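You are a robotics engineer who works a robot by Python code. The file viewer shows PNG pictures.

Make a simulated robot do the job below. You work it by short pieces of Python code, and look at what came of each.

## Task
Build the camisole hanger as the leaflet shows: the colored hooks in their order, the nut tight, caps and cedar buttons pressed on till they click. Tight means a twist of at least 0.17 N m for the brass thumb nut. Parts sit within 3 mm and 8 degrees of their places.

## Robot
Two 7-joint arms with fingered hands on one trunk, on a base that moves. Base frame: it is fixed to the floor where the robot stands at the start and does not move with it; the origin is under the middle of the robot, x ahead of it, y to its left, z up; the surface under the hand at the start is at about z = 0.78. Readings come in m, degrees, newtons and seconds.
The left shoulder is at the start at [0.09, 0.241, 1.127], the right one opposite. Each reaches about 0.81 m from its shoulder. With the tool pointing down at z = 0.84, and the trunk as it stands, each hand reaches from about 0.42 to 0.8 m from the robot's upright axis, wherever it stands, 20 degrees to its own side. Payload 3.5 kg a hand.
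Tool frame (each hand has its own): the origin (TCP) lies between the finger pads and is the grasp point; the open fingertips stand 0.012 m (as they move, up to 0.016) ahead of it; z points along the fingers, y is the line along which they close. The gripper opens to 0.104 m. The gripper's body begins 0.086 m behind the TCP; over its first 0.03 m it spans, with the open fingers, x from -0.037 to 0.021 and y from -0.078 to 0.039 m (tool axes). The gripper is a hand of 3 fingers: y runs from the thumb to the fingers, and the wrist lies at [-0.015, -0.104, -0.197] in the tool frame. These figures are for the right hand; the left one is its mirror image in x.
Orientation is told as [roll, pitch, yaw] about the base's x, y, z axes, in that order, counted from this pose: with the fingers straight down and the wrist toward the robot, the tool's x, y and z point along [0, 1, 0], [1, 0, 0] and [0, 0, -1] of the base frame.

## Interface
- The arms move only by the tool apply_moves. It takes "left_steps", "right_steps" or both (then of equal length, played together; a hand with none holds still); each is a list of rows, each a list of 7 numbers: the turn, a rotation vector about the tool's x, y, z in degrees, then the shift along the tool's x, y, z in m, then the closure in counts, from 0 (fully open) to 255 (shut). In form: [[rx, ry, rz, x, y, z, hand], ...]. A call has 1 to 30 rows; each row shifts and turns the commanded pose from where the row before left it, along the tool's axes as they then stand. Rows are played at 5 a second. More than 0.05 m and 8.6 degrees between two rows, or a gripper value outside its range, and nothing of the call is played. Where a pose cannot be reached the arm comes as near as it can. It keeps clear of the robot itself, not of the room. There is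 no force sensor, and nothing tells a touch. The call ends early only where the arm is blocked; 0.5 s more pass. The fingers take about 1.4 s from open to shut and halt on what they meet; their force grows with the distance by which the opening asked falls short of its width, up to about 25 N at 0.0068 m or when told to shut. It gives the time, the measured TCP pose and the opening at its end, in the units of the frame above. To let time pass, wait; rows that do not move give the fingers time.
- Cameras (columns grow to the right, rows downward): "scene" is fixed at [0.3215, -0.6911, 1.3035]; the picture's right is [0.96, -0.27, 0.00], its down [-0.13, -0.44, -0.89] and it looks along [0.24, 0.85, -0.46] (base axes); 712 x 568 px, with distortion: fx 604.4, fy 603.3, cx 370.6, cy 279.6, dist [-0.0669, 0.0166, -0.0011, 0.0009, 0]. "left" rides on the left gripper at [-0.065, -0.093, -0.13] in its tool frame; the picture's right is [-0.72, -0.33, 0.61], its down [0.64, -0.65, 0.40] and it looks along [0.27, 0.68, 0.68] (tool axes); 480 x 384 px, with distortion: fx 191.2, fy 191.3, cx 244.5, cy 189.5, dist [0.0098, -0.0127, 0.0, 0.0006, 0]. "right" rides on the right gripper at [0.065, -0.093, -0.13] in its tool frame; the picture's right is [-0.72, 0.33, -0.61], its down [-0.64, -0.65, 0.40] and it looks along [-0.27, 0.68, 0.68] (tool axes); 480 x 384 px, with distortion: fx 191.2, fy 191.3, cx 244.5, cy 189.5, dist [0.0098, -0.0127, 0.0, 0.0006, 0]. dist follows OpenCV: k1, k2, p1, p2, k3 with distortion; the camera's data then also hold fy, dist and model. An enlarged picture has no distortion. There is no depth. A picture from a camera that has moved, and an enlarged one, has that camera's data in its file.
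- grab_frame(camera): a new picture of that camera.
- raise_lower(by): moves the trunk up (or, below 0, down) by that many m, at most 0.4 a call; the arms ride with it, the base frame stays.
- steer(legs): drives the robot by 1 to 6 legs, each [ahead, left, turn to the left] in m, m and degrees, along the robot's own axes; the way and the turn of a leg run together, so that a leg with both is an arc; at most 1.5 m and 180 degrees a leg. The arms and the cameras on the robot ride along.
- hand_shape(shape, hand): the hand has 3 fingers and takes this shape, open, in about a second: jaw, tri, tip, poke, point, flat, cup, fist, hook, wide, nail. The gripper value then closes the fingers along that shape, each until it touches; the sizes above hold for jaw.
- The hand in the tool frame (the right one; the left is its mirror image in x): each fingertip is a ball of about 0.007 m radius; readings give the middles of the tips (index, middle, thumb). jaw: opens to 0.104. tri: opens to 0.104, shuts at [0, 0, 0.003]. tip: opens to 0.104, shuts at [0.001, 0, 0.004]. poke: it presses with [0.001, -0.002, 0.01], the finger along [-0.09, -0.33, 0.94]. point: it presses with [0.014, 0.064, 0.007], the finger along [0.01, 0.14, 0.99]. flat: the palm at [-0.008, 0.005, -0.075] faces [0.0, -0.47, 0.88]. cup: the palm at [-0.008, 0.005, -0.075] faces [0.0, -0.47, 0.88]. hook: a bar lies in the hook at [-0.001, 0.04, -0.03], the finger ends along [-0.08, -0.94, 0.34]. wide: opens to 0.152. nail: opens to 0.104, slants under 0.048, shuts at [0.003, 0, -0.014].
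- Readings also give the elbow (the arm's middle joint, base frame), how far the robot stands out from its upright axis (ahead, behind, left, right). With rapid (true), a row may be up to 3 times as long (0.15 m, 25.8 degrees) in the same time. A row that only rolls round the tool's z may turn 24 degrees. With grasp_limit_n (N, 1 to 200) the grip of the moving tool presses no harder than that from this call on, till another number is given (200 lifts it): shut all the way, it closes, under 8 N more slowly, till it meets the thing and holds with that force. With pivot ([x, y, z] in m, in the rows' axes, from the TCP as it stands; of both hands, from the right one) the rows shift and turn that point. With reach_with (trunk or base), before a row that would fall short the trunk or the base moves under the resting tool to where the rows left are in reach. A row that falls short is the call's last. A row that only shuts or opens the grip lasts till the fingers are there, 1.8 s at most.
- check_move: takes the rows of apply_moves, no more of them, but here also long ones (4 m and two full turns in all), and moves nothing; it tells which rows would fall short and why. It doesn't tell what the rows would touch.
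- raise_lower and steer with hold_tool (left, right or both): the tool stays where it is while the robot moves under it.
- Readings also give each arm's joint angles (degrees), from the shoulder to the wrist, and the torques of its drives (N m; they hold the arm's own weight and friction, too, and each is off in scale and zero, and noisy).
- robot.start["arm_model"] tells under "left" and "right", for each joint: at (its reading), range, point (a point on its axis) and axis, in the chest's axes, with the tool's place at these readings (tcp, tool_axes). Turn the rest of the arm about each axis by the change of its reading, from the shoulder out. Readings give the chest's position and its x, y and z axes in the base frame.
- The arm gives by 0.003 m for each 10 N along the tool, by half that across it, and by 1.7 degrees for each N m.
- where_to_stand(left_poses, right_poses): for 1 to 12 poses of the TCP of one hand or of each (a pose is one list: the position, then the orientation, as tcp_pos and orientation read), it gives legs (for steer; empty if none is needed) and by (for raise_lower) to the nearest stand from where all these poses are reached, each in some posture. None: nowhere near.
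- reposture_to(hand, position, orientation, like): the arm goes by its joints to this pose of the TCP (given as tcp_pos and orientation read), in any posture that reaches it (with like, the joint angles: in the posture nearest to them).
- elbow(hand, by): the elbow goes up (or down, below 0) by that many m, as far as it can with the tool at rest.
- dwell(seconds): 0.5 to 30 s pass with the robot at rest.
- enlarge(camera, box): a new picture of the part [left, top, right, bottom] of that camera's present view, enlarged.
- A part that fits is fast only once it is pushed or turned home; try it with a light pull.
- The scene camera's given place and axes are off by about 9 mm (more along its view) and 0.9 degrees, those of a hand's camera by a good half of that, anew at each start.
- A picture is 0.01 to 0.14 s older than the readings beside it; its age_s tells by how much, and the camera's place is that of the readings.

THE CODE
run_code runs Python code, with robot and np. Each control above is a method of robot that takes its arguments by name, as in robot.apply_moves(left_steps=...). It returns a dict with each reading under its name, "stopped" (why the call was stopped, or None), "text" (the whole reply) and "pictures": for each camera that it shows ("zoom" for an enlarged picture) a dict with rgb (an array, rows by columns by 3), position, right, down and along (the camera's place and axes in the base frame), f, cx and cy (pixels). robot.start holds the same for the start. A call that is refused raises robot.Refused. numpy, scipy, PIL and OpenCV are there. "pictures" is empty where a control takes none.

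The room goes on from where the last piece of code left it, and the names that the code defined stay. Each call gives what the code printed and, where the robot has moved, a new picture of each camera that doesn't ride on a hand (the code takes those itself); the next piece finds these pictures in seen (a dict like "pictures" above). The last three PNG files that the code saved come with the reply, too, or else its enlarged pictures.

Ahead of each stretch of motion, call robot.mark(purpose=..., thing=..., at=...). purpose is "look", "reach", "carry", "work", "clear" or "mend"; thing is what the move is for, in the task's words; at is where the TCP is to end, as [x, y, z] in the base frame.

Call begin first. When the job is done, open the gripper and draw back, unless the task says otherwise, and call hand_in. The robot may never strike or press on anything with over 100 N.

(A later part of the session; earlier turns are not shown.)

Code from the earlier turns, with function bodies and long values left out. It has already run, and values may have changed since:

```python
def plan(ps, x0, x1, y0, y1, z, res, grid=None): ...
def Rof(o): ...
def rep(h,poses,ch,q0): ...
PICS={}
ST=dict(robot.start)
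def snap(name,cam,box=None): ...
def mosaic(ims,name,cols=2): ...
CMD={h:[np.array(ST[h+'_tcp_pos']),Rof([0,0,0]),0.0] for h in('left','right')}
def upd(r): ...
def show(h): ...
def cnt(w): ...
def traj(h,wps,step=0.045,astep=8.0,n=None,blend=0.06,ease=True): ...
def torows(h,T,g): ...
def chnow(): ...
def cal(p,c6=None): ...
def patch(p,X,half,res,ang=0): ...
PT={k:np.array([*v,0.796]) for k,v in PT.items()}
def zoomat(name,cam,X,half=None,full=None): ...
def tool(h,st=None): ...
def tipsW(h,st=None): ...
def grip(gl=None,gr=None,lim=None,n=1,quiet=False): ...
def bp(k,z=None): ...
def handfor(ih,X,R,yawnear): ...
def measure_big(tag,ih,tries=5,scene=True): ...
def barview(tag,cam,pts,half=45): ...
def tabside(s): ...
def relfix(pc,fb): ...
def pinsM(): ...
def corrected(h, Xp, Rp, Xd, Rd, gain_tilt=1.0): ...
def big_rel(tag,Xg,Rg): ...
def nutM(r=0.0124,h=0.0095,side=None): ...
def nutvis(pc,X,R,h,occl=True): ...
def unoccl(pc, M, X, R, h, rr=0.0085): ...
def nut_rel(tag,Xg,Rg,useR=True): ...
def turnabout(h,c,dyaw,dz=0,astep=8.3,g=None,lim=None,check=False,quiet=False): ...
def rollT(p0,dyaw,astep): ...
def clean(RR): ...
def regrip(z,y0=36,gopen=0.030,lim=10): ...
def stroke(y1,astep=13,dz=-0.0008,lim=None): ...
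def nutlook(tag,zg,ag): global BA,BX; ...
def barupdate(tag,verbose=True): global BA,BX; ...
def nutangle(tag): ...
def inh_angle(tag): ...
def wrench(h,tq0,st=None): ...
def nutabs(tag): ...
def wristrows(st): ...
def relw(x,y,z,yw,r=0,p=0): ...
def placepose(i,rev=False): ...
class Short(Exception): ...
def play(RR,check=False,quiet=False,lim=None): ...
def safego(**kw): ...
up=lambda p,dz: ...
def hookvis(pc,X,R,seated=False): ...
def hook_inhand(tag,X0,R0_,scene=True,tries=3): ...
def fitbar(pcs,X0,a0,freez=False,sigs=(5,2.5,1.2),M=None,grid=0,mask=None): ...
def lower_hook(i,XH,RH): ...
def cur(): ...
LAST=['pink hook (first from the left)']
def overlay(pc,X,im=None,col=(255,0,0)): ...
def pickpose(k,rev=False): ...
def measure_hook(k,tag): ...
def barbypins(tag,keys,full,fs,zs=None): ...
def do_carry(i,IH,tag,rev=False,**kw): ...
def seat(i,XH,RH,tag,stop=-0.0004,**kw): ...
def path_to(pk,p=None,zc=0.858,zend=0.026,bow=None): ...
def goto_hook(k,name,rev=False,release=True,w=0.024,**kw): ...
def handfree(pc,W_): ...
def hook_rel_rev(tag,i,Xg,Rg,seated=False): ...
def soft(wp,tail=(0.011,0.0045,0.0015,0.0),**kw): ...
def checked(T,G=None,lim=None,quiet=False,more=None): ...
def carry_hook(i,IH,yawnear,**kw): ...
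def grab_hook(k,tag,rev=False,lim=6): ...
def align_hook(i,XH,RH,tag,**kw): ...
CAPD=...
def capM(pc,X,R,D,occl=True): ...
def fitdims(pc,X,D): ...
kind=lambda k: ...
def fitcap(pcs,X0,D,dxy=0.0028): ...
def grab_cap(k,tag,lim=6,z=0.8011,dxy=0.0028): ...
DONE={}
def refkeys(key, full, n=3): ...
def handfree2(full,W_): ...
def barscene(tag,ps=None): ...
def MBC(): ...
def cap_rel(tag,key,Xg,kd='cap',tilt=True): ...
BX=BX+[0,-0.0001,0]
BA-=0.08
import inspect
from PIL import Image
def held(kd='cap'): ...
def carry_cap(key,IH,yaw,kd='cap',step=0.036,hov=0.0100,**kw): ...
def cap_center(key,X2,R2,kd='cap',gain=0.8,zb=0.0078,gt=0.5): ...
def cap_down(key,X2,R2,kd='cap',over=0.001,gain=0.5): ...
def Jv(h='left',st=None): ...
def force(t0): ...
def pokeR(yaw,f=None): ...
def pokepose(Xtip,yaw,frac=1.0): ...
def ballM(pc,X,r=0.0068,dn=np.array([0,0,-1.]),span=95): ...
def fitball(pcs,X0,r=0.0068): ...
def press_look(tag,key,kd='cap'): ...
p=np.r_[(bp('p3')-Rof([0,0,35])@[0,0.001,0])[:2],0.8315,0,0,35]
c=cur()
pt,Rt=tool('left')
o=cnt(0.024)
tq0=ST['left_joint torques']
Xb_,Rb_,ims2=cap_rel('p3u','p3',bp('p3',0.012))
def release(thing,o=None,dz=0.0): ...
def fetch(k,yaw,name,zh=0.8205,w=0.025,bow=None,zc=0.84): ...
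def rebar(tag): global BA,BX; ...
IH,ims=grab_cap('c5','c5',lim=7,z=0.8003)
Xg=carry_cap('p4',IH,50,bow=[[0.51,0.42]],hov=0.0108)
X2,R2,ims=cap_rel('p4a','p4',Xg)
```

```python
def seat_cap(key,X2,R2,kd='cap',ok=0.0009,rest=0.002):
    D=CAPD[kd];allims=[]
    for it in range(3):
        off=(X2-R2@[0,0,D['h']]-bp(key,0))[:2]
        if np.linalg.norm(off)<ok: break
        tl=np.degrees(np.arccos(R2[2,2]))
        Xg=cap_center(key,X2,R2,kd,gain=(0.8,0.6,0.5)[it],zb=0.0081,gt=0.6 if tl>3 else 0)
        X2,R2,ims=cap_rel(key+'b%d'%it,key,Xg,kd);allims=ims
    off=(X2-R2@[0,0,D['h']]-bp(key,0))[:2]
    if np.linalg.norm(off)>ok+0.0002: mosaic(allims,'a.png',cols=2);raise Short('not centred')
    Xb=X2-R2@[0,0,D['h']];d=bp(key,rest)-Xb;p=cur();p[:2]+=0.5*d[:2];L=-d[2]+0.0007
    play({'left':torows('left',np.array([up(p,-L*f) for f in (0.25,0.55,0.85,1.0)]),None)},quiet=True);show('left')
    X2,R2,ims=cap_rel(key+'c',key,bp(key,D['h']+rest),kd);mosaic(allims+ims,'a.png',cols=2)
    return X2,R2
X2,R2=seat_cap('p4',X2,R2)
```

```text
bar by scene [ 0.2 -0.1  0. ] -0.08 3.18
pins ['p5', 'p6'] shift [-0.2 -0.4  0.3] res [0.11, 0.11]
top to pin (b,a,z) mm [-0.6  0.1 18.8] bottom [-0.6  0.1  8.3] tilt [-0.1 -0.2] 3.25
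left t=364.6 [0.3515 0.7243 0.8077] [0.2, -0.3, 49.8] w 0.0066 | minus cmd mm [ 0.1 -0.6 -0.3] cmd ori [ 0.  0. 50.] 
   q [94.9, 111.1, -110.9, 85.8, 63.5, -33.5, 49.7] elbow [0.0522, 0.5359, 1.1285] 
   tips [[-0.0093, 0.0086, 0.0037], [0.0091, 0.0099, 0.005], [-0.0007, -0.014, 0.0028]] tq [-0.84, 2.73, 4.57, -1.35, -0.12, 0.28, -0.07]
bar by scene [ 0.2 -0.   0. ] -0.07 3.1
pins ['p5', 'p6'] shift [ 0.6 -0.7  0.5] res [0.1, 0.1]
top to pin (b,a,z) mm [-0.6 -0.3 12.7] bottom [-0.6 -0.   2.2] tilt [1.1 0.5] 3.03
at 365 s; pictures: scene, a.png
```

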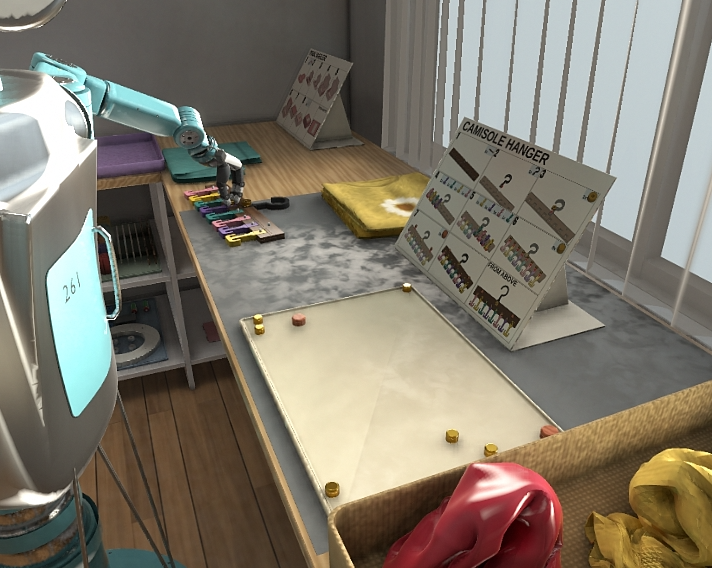

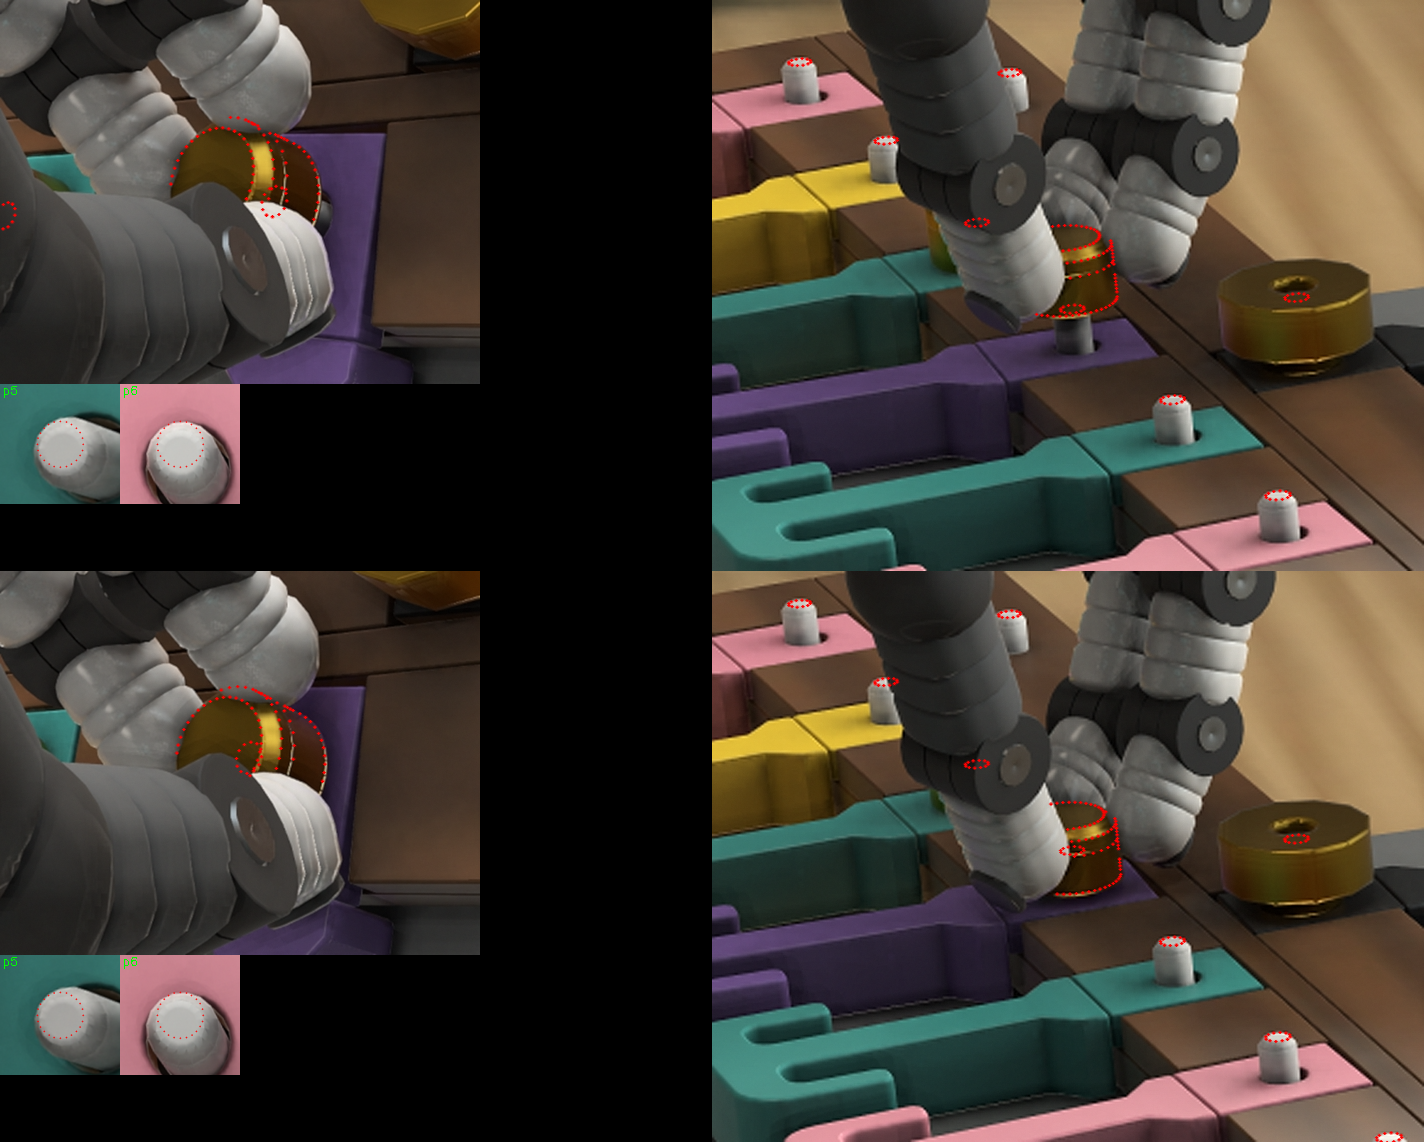

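```python
DONE['p4']=0.0125
ch=chnow();q0=ST['left_joint angles']
for k,yaw in (('c6',-20),('c6',0),('c7',0),('c7',-20),('c8',-69.5),('c3',52)):
    print(k,yaw);rep('left',[[0.50,0.42,0.84,0,0,(50+yaw)/2],[*PT[k][:2],0.80,0,0,yaw]],ch,q0)
for k,yaw in (('p5',-20),('p6',20),('p7',20),('p8',20),('p8',0)):
    print(k,yaw);rep('left',[[*bp(k)[:2],0.807,0,0,yaw]],ch,q0)
z=snap('tr','scene',[300,380,600,568]);Image.fromarray(z['rgb']).save('a.png')
```

```text
c6 -20
[ 0.5   0.42  0.84  0.    0.   15.  ] [ 55.  91. -63. 119.  46. -53.  66.] err 0.000 marg 25 [0.16 0.53 1.12]
[  0.567  -0.17    0.8     0.      0.    -20.   ] [ 80.  -8. -85.  63.  35. -68.  63.] err 0.000 marg 15 [0.38 0.14 1.02]
c6 0
[ 0.5   0.42  0.84  0.    0.   25.  ] [ 57.  88. -63. 120.  42. -62.  77.] err 0.000 marg 24 [0.17 0.53 1.11]
[ 0.567 -0.17   0.8    0.     0.     0.   ] [ 82. -15. -89.  55.  35. -77.  82.] err 0.000 marg 8 [0.37 0.11 1.03]
c7 0
[ 0.5   0.42  0.84  0.    0.   25.  ] [ 57.  88. -63. 120.  42. -62.  77.] err 0.000 marg 24 [0.17 0.53 1.11]
[ 0.602 -0.206  0.8    0.     0.     0.   ] [ 84. -23. -90.  37.  38. -67.  76.] err 0.020 marg 0 [0.35 0.07 1.05]
c7 -20
[ 0.5   0.42  0.84  0.    0.   15.  ] [ 55.  91. -63. 119.  46. -53.  66.] err 0.000 marg 25 [0.16 0.53 1.12]
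[  0.602  -0.206   0.8     0.      0.    -20.   ] [ 83. -23. -85.  32.  42. -56.  51.] err 0.001 marg 0 [0.35 0.07 1.05]
c8 -69.5
[ 0.5   0.42  0.84  0.    0.   -9.75] [ 52.  94. -61. 112.  69. -35.  25.] err 0.000 marg 32 [0.15 0.54 1.13]
[  0.405  -0.218   0.8     0.      0.    -69.5  ] [ 73.  -4. -85.  86.  46. -61.  27.] err 0.000 marg 19 [0.37 0.16 0.99]
c3 52
[ 0.5   0.42  0.84  0.    0.   51.  ] [ 64.  79. -67. 119.  40. -86. 100.] err 0.000 marg 25 [0.21 0.52 1.09]
[ 0.632  0.215  0.8    0.     0.    52.   ] [ 88.  33. -94.  83.  45. -91. 112.] err 0.000 marg 24 [0.38 0.35 1.06]
p5 -20
[  0.364   0.678   0.807   0.      0.    -20.   ] [ 119.  105. -127.   60.  135.  -57.  -78.] err 0.000 marg 20 [0.09 0.54 1.09]
p6 20
[ 0.377  0.632  0.807  0.     0.    20.   ] [ 29. 113. -74.  97.  66.   0.  51.] err 0.000 marg 34 [0.12 0.52 1.22]
p7 20
[ 0.39   0.585  0.807  0.     0.    20.   ] [ 46. 112. -80. 107.  46. -14.  66.] err 0.000 marg 35 [0.09 0.53 1.2 ]
p8 20
[ 0.403  0.539  0.807  0.     0.    20.   ] [ 49. 110. -80. 115.  37. -24.  76.] err 0.000 marg 29 [0.09 0.53 1.19]
p8 0
[0.403 0.539 0.807 0.    0.    0.   ] [ 23. 113. -64. 107.  59.   1.  45.] err 0.000 marg 34 [0.13 0.52 1.22]
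at 365 s; pictures: a.png
```

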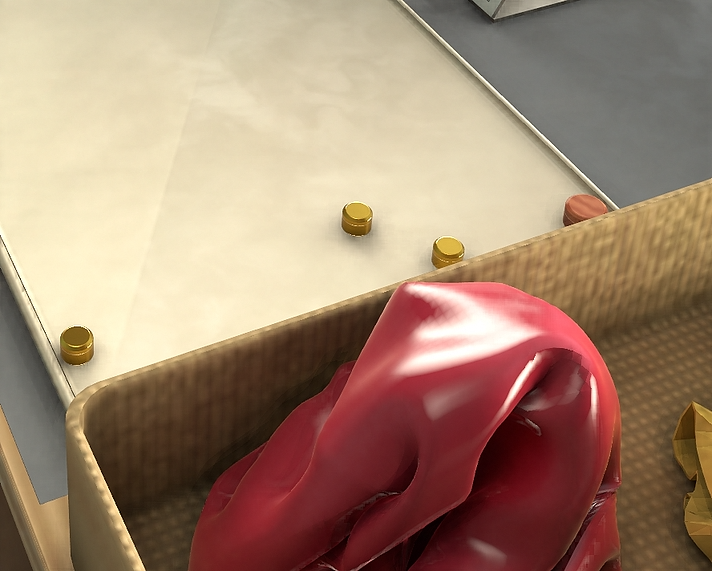

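```python
release('brass cap (fourth hook)')
fetch('c6',-20,'brass cap (fifth hook)',bow=[[0.50,0.42]])
rebar('rb2')
IH,ims=grab_cap('c6','c6',lim=7,z=0.8003)
print(np.round(tipsW('left'),4))
z=cal(zoomat('z','scene',bp('p4',0.006),24))
mosaic(ims+[z['rgb']],'a.png',cols=2)
```

```text
left t=372.2 [ 0.5658 -0.1711  0.8198] [0.2, 0.0, -19.7] w 0.0223 | minus cmd mm [ 0.2 -1.5 -0.7] cmd ori [  0.   0. -20.] 
   q [87.9, -7.6, -93.1, 64.7, 44.2, -66.2, 67.9] elbow [0.3875, 0.1429, 1.0551] 
   tips [[-0.0078, 0.0188, 0.0041], [0.008, 0.02, 0.0045], [0.0012, -0.0201, 0.003]] tq [13.7, -1.21, 4.9, 0.63, -0.54, 0.32, 0.04]
bar [-0.2 -0.8  0. ] -0.06 3.2
c6 seen [ 1.3 -0.4  0. ] 3.12 track [ 0.2 -1.5 -0.7]
left t=374.9 [ 0.5677 -0.1719  0.7996] [0.2, 0.0, -19.7] w 0.006 | minus cmd mm [ 0.9 -3.1 -0.7] cmd ori [  0.   0. -20.] 
   q [85.8, -8.3, -93.9, 62.4, 42.7, -64.1, 67.8] elbow [0.3838, 0.1385, 1.0452] 
   tips [[-0.0087, 0.0119, 0.0045], [0.0089, 0.01, 0.0041], [0.0007, -0.0119, 0.0027]] tq [12.48, -1.02, 3.99, -0.12, -0.4, 0.31, -0.04]
in hand [0.7 0.6 0.1] 2.35
[[ 0.576  -0.1841  0.7951]
 [ 0.5801 -0.1669  0.7955]
 [ 0.5567 -0.1672  0.7969]]
at 375 s; pictures: scene, a.png
```

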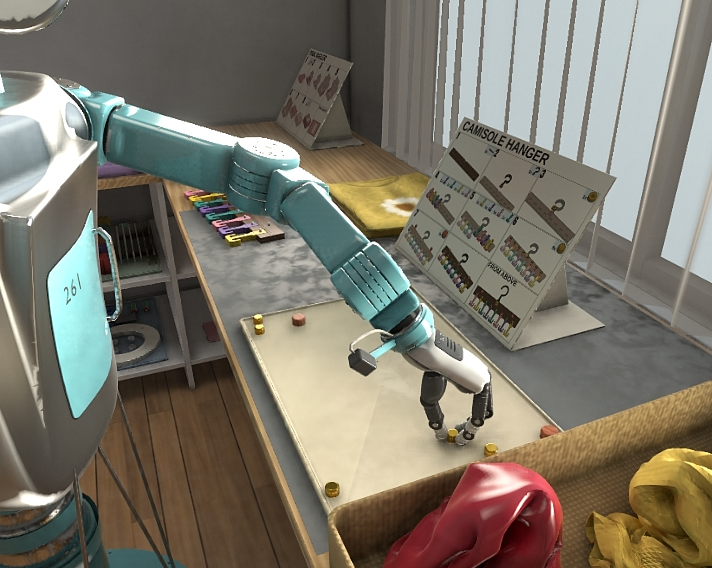

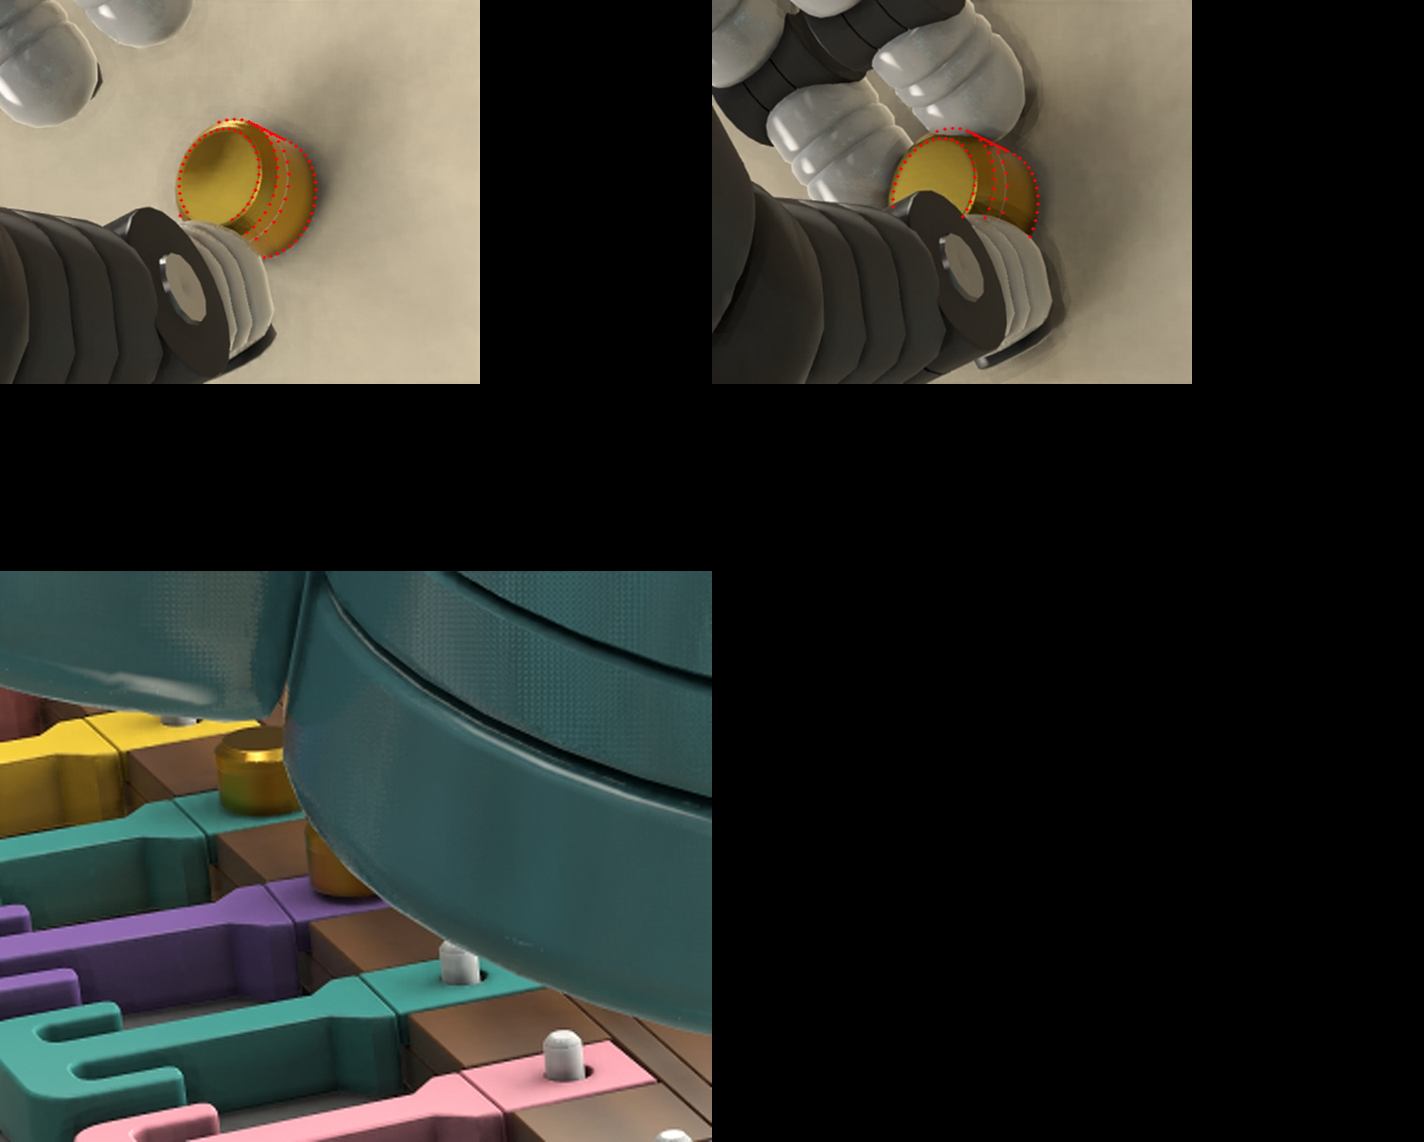

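```python
Xg=carry_cap('p5',IH,-15,bow=[[0.50,0.42]],hov=0.0108,step=0.04)
X2,R2,ims=cap_rel('p5a','p5',Xg)
mosaic(ims,'a.png',cols=2)
```

```text
left t=380.9 [0.3622 0.6754 0.8138] [0.2, 0.4, -15.0] w 0.0056 | minus cmd mm [-0.3 -1.  -2.3] cmd ori [  0.   0. -15.] 
   q [103.8, 106.4, -115.9, 66.0, 137.0, -50.2, -72.2] elbow [0.0755, 0.5372, 1.1125] 
   tips [[-0.0099, 0.0097, 0.0032], [0.0089, 0.01, 0.0041], [-0.0009, -0.0119, 0.0045]] tq [0.67, -0.56, 5.36, -1.1, 0.35, 0.27, 0.04]
bar by scene [ 0.2 -0.1  0. ] -0.05 2.8
pins ['p6', 'p4', 'p7'] shift [-0.2  0.6  1.2] res [0.15, 0.29, 0.14]
top to pin (b,a,z) mm [-0.5 -2.2 18.5] bottom [-0.4 -2.2  8. ] tilt [ 0.3 -0.3] 2.4
at 381 s; pictures: scene, a.png
```

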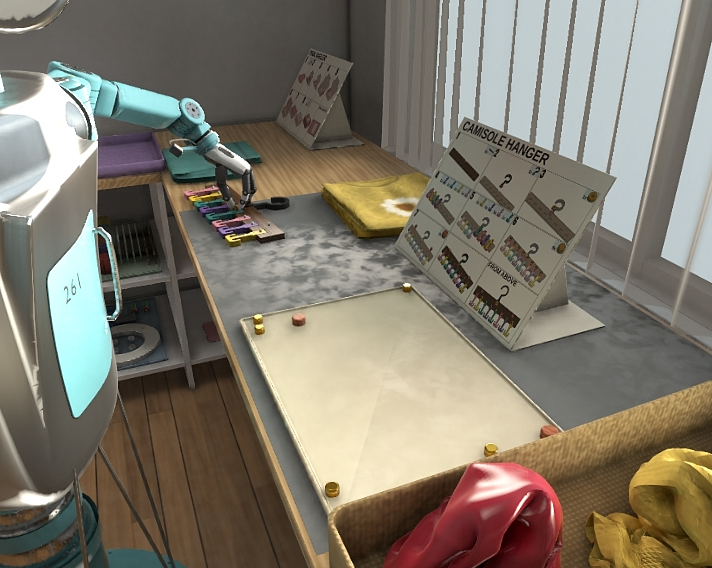

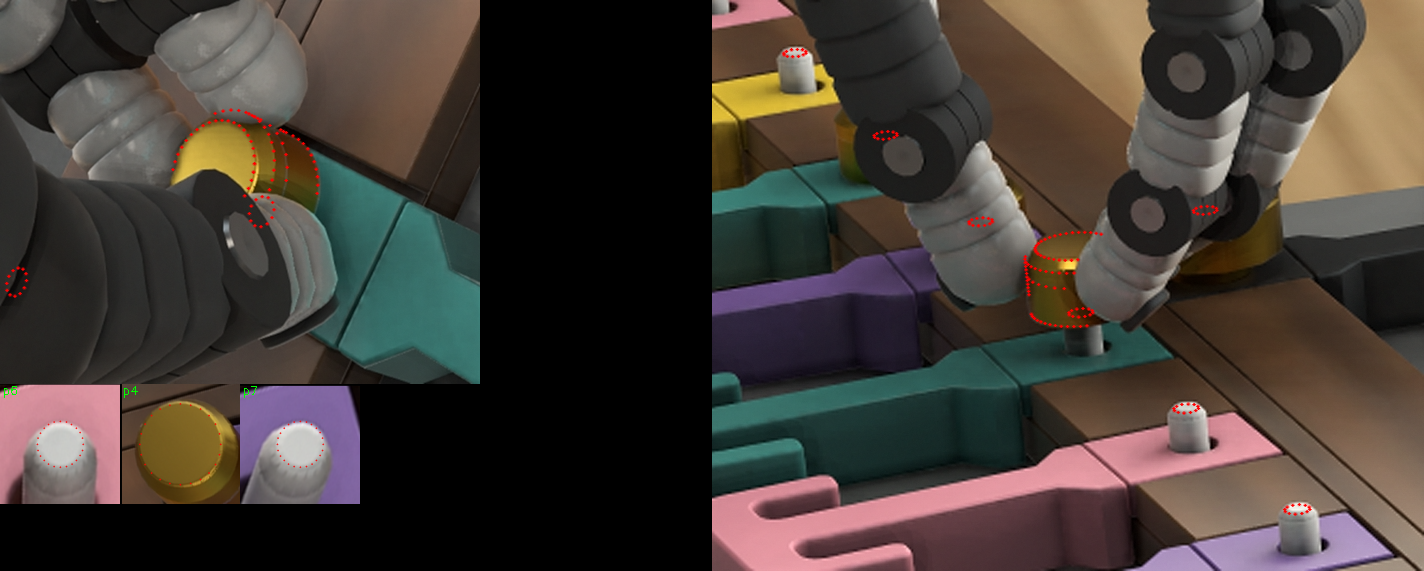

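```python
X2,R2=seat_cap('p5',X2,R2)
p=cur()
for yaw in (-20,-35,-50):
    pk=np.r_[PT['c7'][:2],0.8003,0,0,yaw];T=traj('left',path_to(pk,zc=0.84,zend=0.0,bow=[[0.5,0.42]]),step=0.06,blend=0.02)
    print(yaw,len(T));play({'left':torows('left',T,None)},check=True)
```

```text
bar by scene [ 0.1 -0.   0. ] -0.05 2.77
pins ['p6', 'p7', 'q2'] shift [0.2 1.1 0.1] res [0.06, 0.01, 0.06]
top to pin (b,a,z) mm [-0.3 -1.1 18.5] bottom [-0.3 -1.1  8. ] tilt [ 0.1 -0.4] 2.49
bar by scene [ 0.1 -0.1  0. ] -0.04 2.79
pins ['p6', 'p4', 'p7'] shift [ 1.  -0.3 -1.1] res [0.11, 0.23, 0.12]
top to pin (b,a,z) mm [ 0.  -0.9 19.2] bottom [-0.1 -0.9  8.7] tilt [-0.7  0.6] 2.45
bar by scene [ 0.1 -0.1  0. ] -0.05 2.81
pins ['p6', 'p7', 'q2'] shift [1.3 2.  0.1] res [0.04, 0.01, 0.04]
top to pin (b,a,z) mm [-0.3  0.6 19.1] bottom [-0.   0.5  8.6] tilt [ 0.1 -1.4] 2.19
left t=383.3 [0.3615 0.6777 0.8074] [0.3, 0.2, -15.0] w 0.0056 | minus cmd mm [-0.8 -1.4 -0.9] cmd ori [  0.   0. -15.] 
   q [104.8, 105.6, -118.4, 64.5, 139.0, -49.8, -74.1] elbow [0.0785, 0.5351, 1.1091] 
   tips [[-0.0099, 0.0097, 0.0032], [0.0089, 0.01, 0.0041], [-0.0005, -0.012, 0.0034]] tq [0.63, -1.11, 4.14, -1.51, 0.23, 0.21, -0.03]
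bar by scene [ 0.1 -0.   0. ] -0.05 2.76
pins ['p6', 'p7', 'q2'] shift [0.5 1.4 1.3] res [0.03, 0.05, 0.07]
top to pin (b,a,z) mm [-0.5  0.  12.5] bottom [-0.6  0.1  2. ] tilt [0.1 0.8] 2.28
-20 19
19 rows every row is in reach
-35 19
19 rows every row is in reach
-50 19
19 rows every row is in reach
at 383 s; pictures: scene, a.png
```

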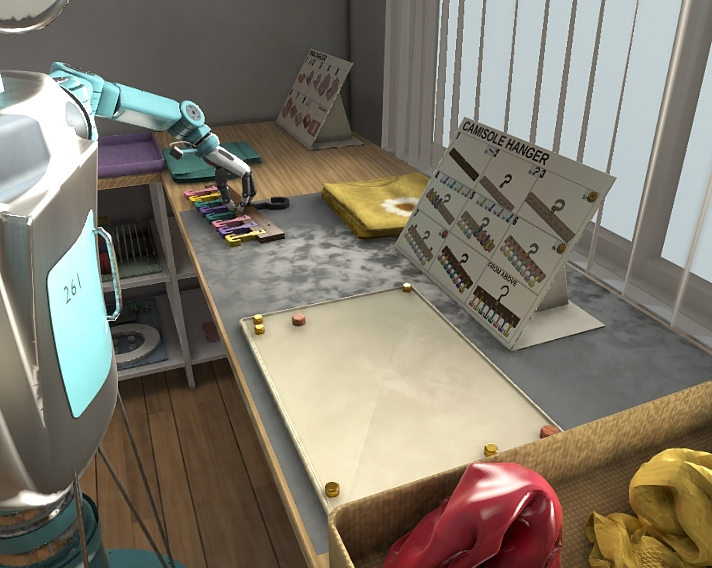

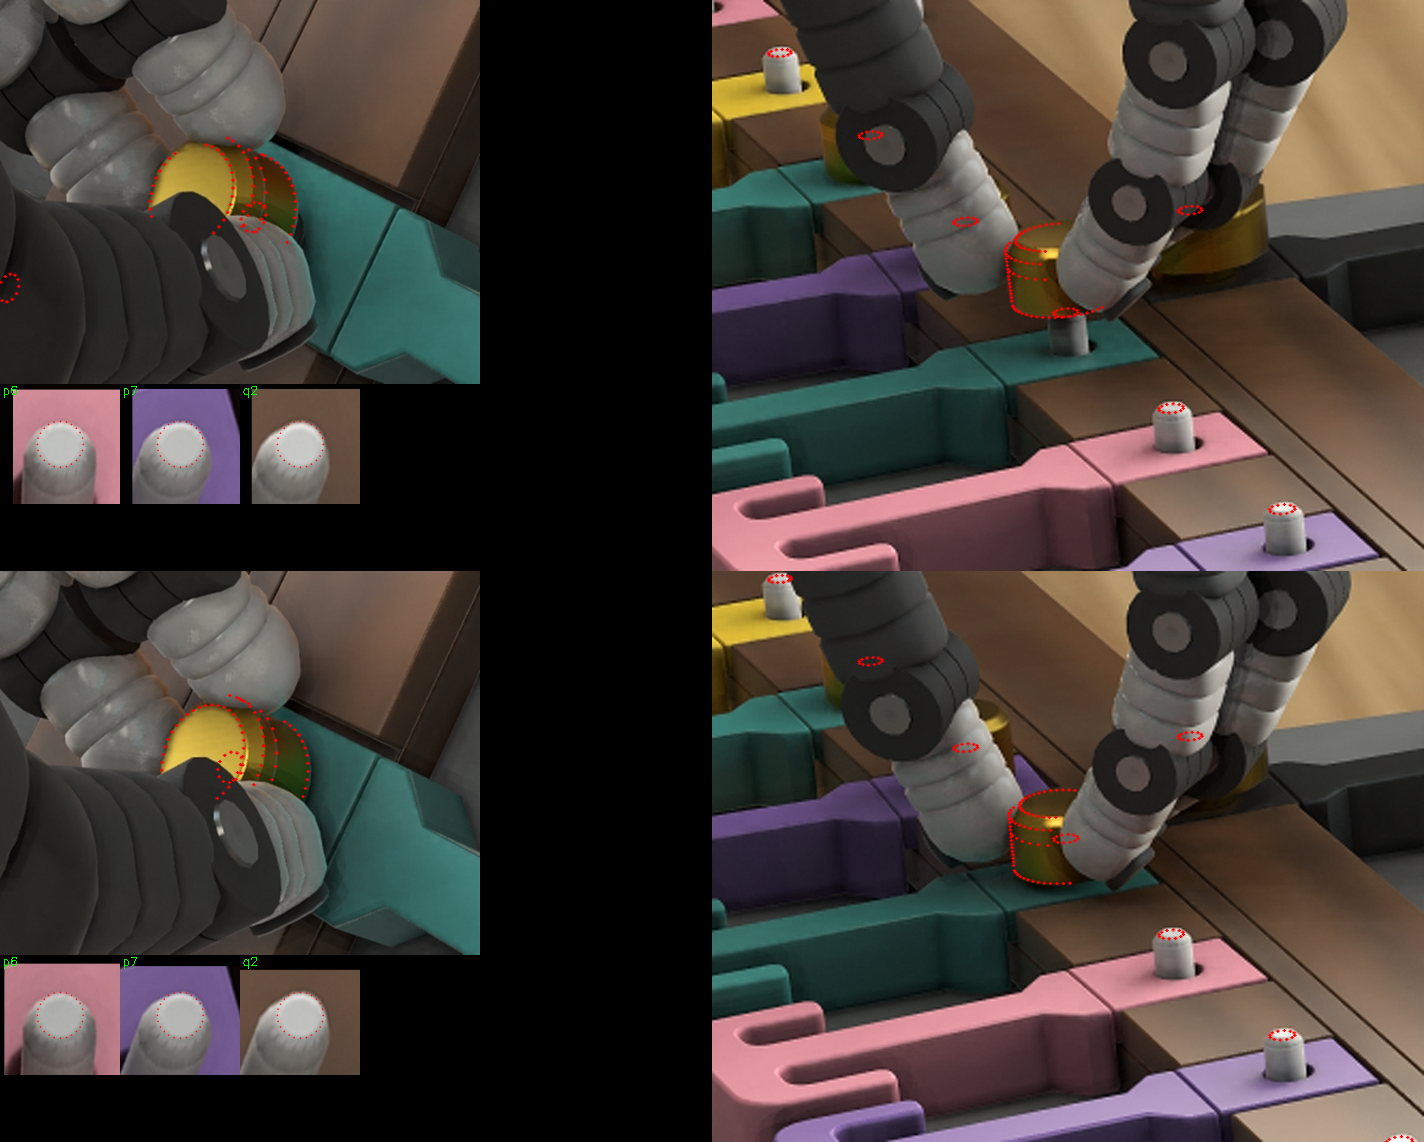

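```python
DONE['p5']=0.0125
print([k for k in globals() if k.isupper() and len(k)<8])
for k in ('TC','TR','TRAY','RIM','CORN'):
    if k in globals(): print(k,globals()[k])
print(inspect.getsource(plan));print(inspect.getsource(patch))
print([k for k in PICS if k.startswith('c6')])
```

```text
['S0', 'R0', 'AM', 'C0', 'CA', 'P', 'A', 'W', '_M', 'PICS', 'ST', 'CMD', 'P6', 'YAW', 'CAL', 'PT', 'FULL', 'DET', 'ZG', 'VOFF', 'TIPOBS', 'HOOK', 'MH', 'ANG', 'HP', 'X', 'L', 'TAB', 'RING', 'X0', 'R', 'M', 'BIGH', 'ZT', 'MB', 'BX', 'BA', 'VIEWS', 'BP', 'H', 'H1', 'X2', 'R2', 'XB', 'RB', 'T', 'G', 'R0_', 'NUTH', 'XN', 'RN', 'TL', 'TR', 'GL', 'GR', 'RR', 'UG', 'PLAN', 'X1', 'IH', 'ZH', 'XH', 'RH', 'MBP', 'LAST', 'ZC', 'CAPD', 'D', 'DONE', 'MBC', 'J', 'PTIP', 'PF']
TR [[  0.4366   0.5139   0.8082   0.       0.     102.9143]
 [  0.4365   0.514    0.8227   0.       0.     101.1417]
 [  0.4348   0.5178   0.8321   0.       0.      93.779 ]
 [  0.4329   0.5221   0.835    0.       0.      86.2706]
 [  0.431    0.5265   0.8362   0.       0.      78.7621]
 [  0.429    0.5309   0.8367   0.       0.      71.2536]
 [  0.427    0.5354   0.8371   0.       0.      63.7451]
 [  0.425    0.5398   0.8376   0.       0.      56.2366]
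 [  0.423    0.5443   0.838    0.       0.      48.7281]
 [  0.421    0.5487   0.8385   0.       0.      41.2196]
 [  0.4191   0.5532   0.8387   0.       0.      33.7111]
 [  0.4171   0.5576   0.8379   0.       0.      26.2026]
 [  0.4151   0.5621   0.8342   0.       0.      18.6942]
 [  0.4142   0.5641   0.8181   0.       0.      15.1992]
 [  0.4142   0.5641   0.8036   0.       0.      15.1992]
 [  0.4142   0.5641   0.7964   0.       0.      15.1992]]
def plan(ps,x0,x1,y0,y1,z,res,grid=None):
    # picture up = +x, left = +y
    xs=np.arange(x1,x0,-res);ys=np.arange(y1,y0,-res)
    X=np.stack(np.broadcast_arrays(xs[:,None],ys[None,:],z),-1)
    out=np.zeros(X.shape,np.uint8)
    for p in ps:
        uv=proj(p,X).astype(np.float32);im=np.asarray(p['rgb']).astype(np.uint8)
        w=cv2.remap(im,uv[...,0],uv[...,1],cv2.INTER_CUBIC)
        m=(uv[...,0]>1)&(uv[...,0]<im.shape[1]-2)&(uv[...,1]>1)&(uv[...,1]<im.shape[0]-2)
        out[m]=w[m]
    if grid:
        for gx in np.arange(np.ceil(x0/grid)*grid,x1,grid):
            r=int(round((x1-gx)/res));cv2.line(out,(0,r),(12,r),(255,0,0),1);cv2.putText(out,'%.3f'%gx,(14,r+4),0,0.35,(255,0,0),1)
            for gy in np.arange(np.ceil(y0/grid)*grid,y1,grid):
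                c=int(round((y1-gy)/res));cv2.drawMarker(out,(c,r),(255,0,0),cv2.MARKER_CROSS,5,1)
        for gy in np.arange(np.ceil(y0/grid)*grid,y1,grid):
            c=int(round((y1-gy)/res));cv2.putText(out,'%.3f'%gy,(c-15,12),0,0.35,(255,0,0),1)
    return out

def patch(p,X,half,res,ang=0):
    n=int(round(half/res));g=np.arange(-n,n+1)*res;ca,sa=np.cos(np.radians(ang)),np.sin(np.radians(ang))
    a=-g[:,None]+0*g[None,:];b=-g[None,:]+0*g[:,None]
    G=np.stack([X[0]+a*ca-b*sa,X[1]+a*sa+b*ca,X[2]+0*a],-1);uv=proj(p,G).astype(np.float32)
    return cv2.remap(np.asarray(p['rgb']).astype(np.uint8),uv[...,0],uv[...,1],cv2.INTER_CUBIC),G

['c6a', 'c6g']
at 383 s; pictures: none, as the robot has not moved
```

```python
release('brass cap (fifth hook)',o=cnt(0.019))
fetch('c7',-30,'brass cap (sixth hook)',bow=[[0.50,0.42]],w=0.023)
full=cal(snap('c7full','left'))
X=PT['c7'];pv=plan([full],X[0]-0.06,X[0]+0.12,X[1]-0.06,X[1]+0.05,0.791,0.0003,grid=0.02)
zz=cal(zoomat('c7z','left',X+[0.02,-0.015,-0.008],80,full))
pv2=plan([zz],X[0]-0.06,X[0]+0.12,X[1]-0.06,X[1]+0.05,0.791,0.0003,grid=0.02)
mosaic([full['rgb'],pv,pv2],'a.png',cols=3)
```

```text
left t=390.5 [ 0.6007 -0.206   0.8182] [-0.1, 0.0, -30.0] w 0.0234 | minus cmd mm [-0.5 -0.2 -2.3] cmd ori [  0.   0. -30.] 
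   q [86.6, -18.6, -88.8, 38.0, 53.0, -52.6, 42.0] elbow [0.3629, 0.0873, 1.0589] 
   tips [[-0.0097, 0.0176, 0.0044], [0.0083, 0.0182, 0.004], [0.0002, -0.0202, 0.003]] tq [13.61, -1.44, 3.25, 0.75, -0.32, 0.65, 0.04]
at 391 s; pictures: scene, a.png
```

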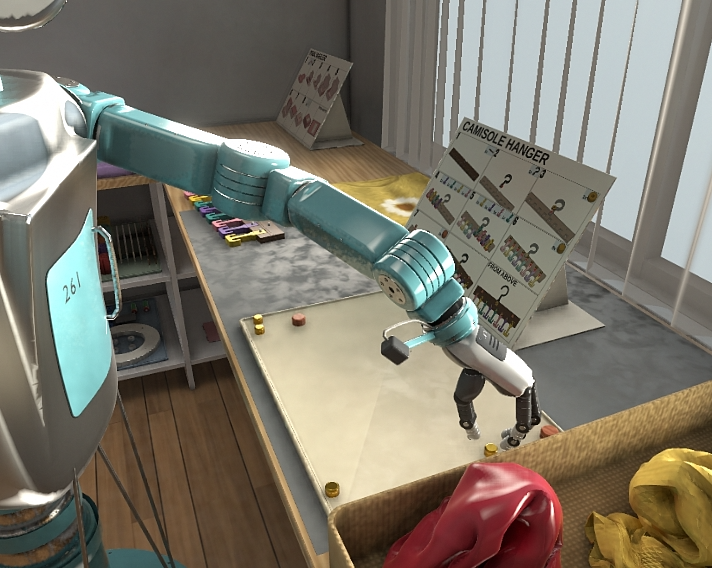

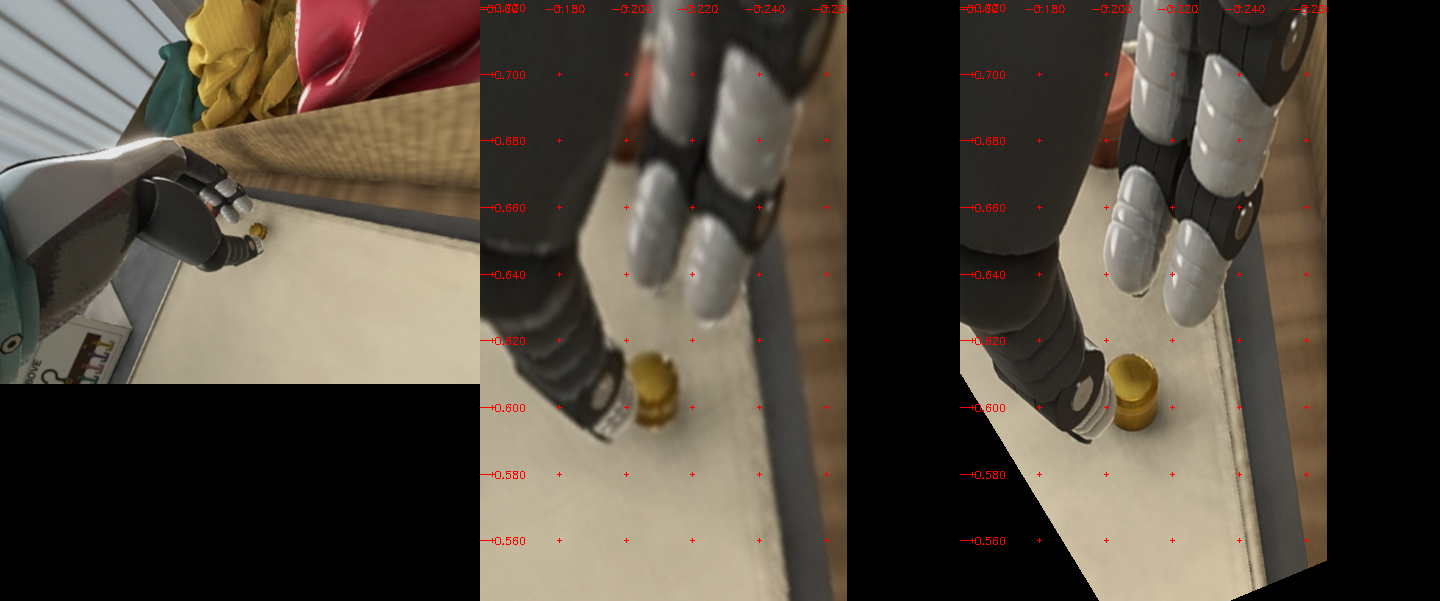

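```python
def zgrip(floor=0.789):
    e=tool('left')[0][2]-CMD['left'][0][2];return floor+0.0109-0.6*e
IH,ims=grab_cap('c7','c7',lim=7,z=zgrip())
print(np.round(tipsW('left'),4))
assert held()
Xg=carry_cap('p6',IH,20,bow=[[0.50,0.42]],hov=0.0116,step=0.04)
X2,R2,ims2=cap_rel('p6a','p6',Xg)
mosaic(ims2+ims,'a.png',cols=2)
```

```text
c7 seen [-0.1 -1.5  0. ] 2.92 track [-0.5 -0.2 -2.3]
left t=392.8 [ 0.6012 -0.2078  0.8011] [-0.1, -0.1, -30.0] w 0.0107 | minus cmd mm [-0.4 -0.6 -0.2] cmd ori [  0.   0. -30.] 
   q [84.5, -20.4, -89.0, 33.7, 52.4, -50.0, 40.5] elbow [0.3621, 0.0822, 1.0478] 
   tips [[-0.0089, 0.0091, 0.0043], [0.0086, 0.0105, 0.0045], [0.0, -0.0133, 0.002]] tq [13.62, -2.24, 2.81, 0.4, -0.27, 0.65, 0.02]
in hand [0.8 0.2 1.6] 2.35
[[ 0.6046 -0.2201  0.7968]
 [ 0.6146 -0.2056  0.7966]
 [ 0.5897 -0.2012  0.7991]]
left t=398.8 [0.3731 0.6301 0.8164] [0.2, -0.2, 19.9] w 0.0102 | minus cmd mm [-3.3  0.1 -2. ] cmd ori [ 0.  0. 20.] 
   q [81.0, 113.8, -101.8, 98.8, 81.2, -22.4, 18.2] elbow [0.0442, 0.5293, 1.1567] 
   tips [[-0.0089, 0.0091, 0.0043], [0.0083, 0.011, 0.0045], [0.0, -0.0133, 0.002]] tq [0.06, 4.73, 5.54, -1.15, -0.1, 0.59, 0.05]
bar by scene [ 0.1 -0.1  0. ] -0.03 2.54
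pins ['p7', 'q2', 'p8'] shift [-0.1  0.9 -0.4] res [0.03, 0.06, 0.04]
top to pin (b,a,z) mm [-2.1  0.5 21.1] bottom [-3.   0.3 10.7] tilt [-2.4  4.7] 3.04
at 399 s; pictures: scene, a.png
```

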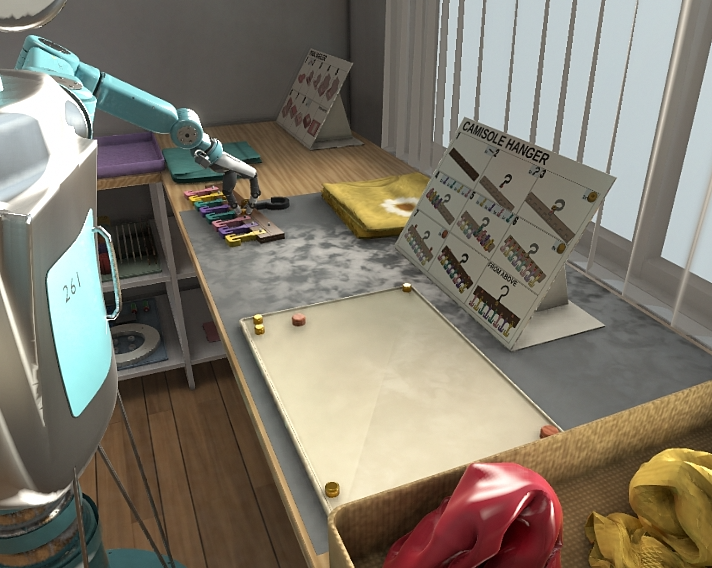

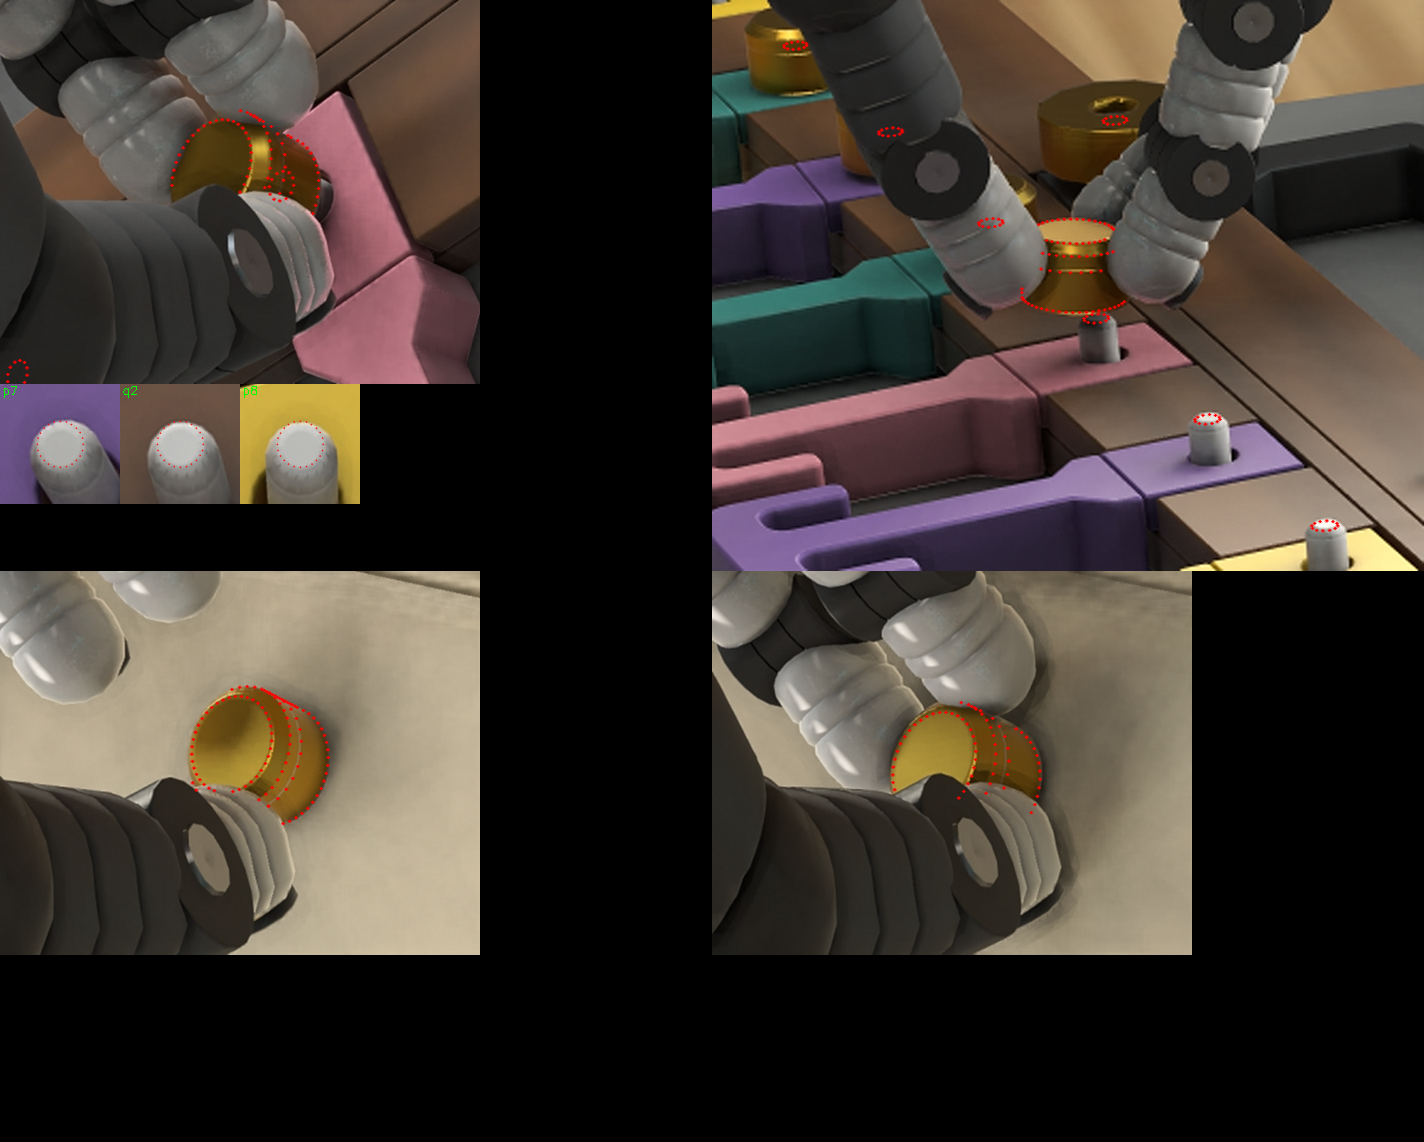

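```python
X2,R2=seat_cap('p6',X2,R2,ok=0.0011)
```

```text
bar by scene [ 0.1 -0.2  0. ] -0.02 2.47
pins ['p7', 'q2', 'p8'] shift [-0.  -0.6 -0.2] res [0.08, 0.09, 0.02]
top to pin (b,a,z) mm [-0.3 -1.1 19.6] bottom [-1.  -1.3  9.1] tilt [-1.7  3.3] 2.88
bar by scene [ 0.1 -0.2  0. ] -0.03 2.57
pins ['p7', 'q2', 'p8'] shift [0.4 1.3 0.4] res [0.04, 0.06, 0.02]
top to pin (b,a,z) mm [ 0.2 -0.4 19.5] bottom [-0.1 -0.4  9. ] tilt [-0.5  1.3] 3.01
left t=400.9 [0.3755 0.63   0.8068] [0.7, -5.1, 20.0] w 0.0081 | minus cmd mm [-2.5 -1.  -0.5] cmd ori [ 0.6 -5.3 20. ] 
   q [84.6, 114.6, -107.8, 100.5, 66.0, -16.2, 31.0] elbow [0.033, 0.5273, 1.1438] 
   tips [[-0.0089, 0.0091, 0.0043], [0.0097, 0.0096, 0.0037], [-0.0002, -0.0131, 0.0033]] tq [-0.23, 2.95, 4.07, -0.98, -0.08, 0.5, 0.04]
bar by scene [ 0.  -0.1  0. ] -0.02 2.36
pins ['p7', 'q2', 'p8'] shift [ 0.8  0.6 -0.2] res [0.03, 0.03, 0.04]
top to pin (b,a,z) mm [-0.1 -0.4 12.7] bottom [-0.1 -0.2  2.2] tilt [1.2 0.2] 2.51
at 401 s; pictures: scene, a.png
```

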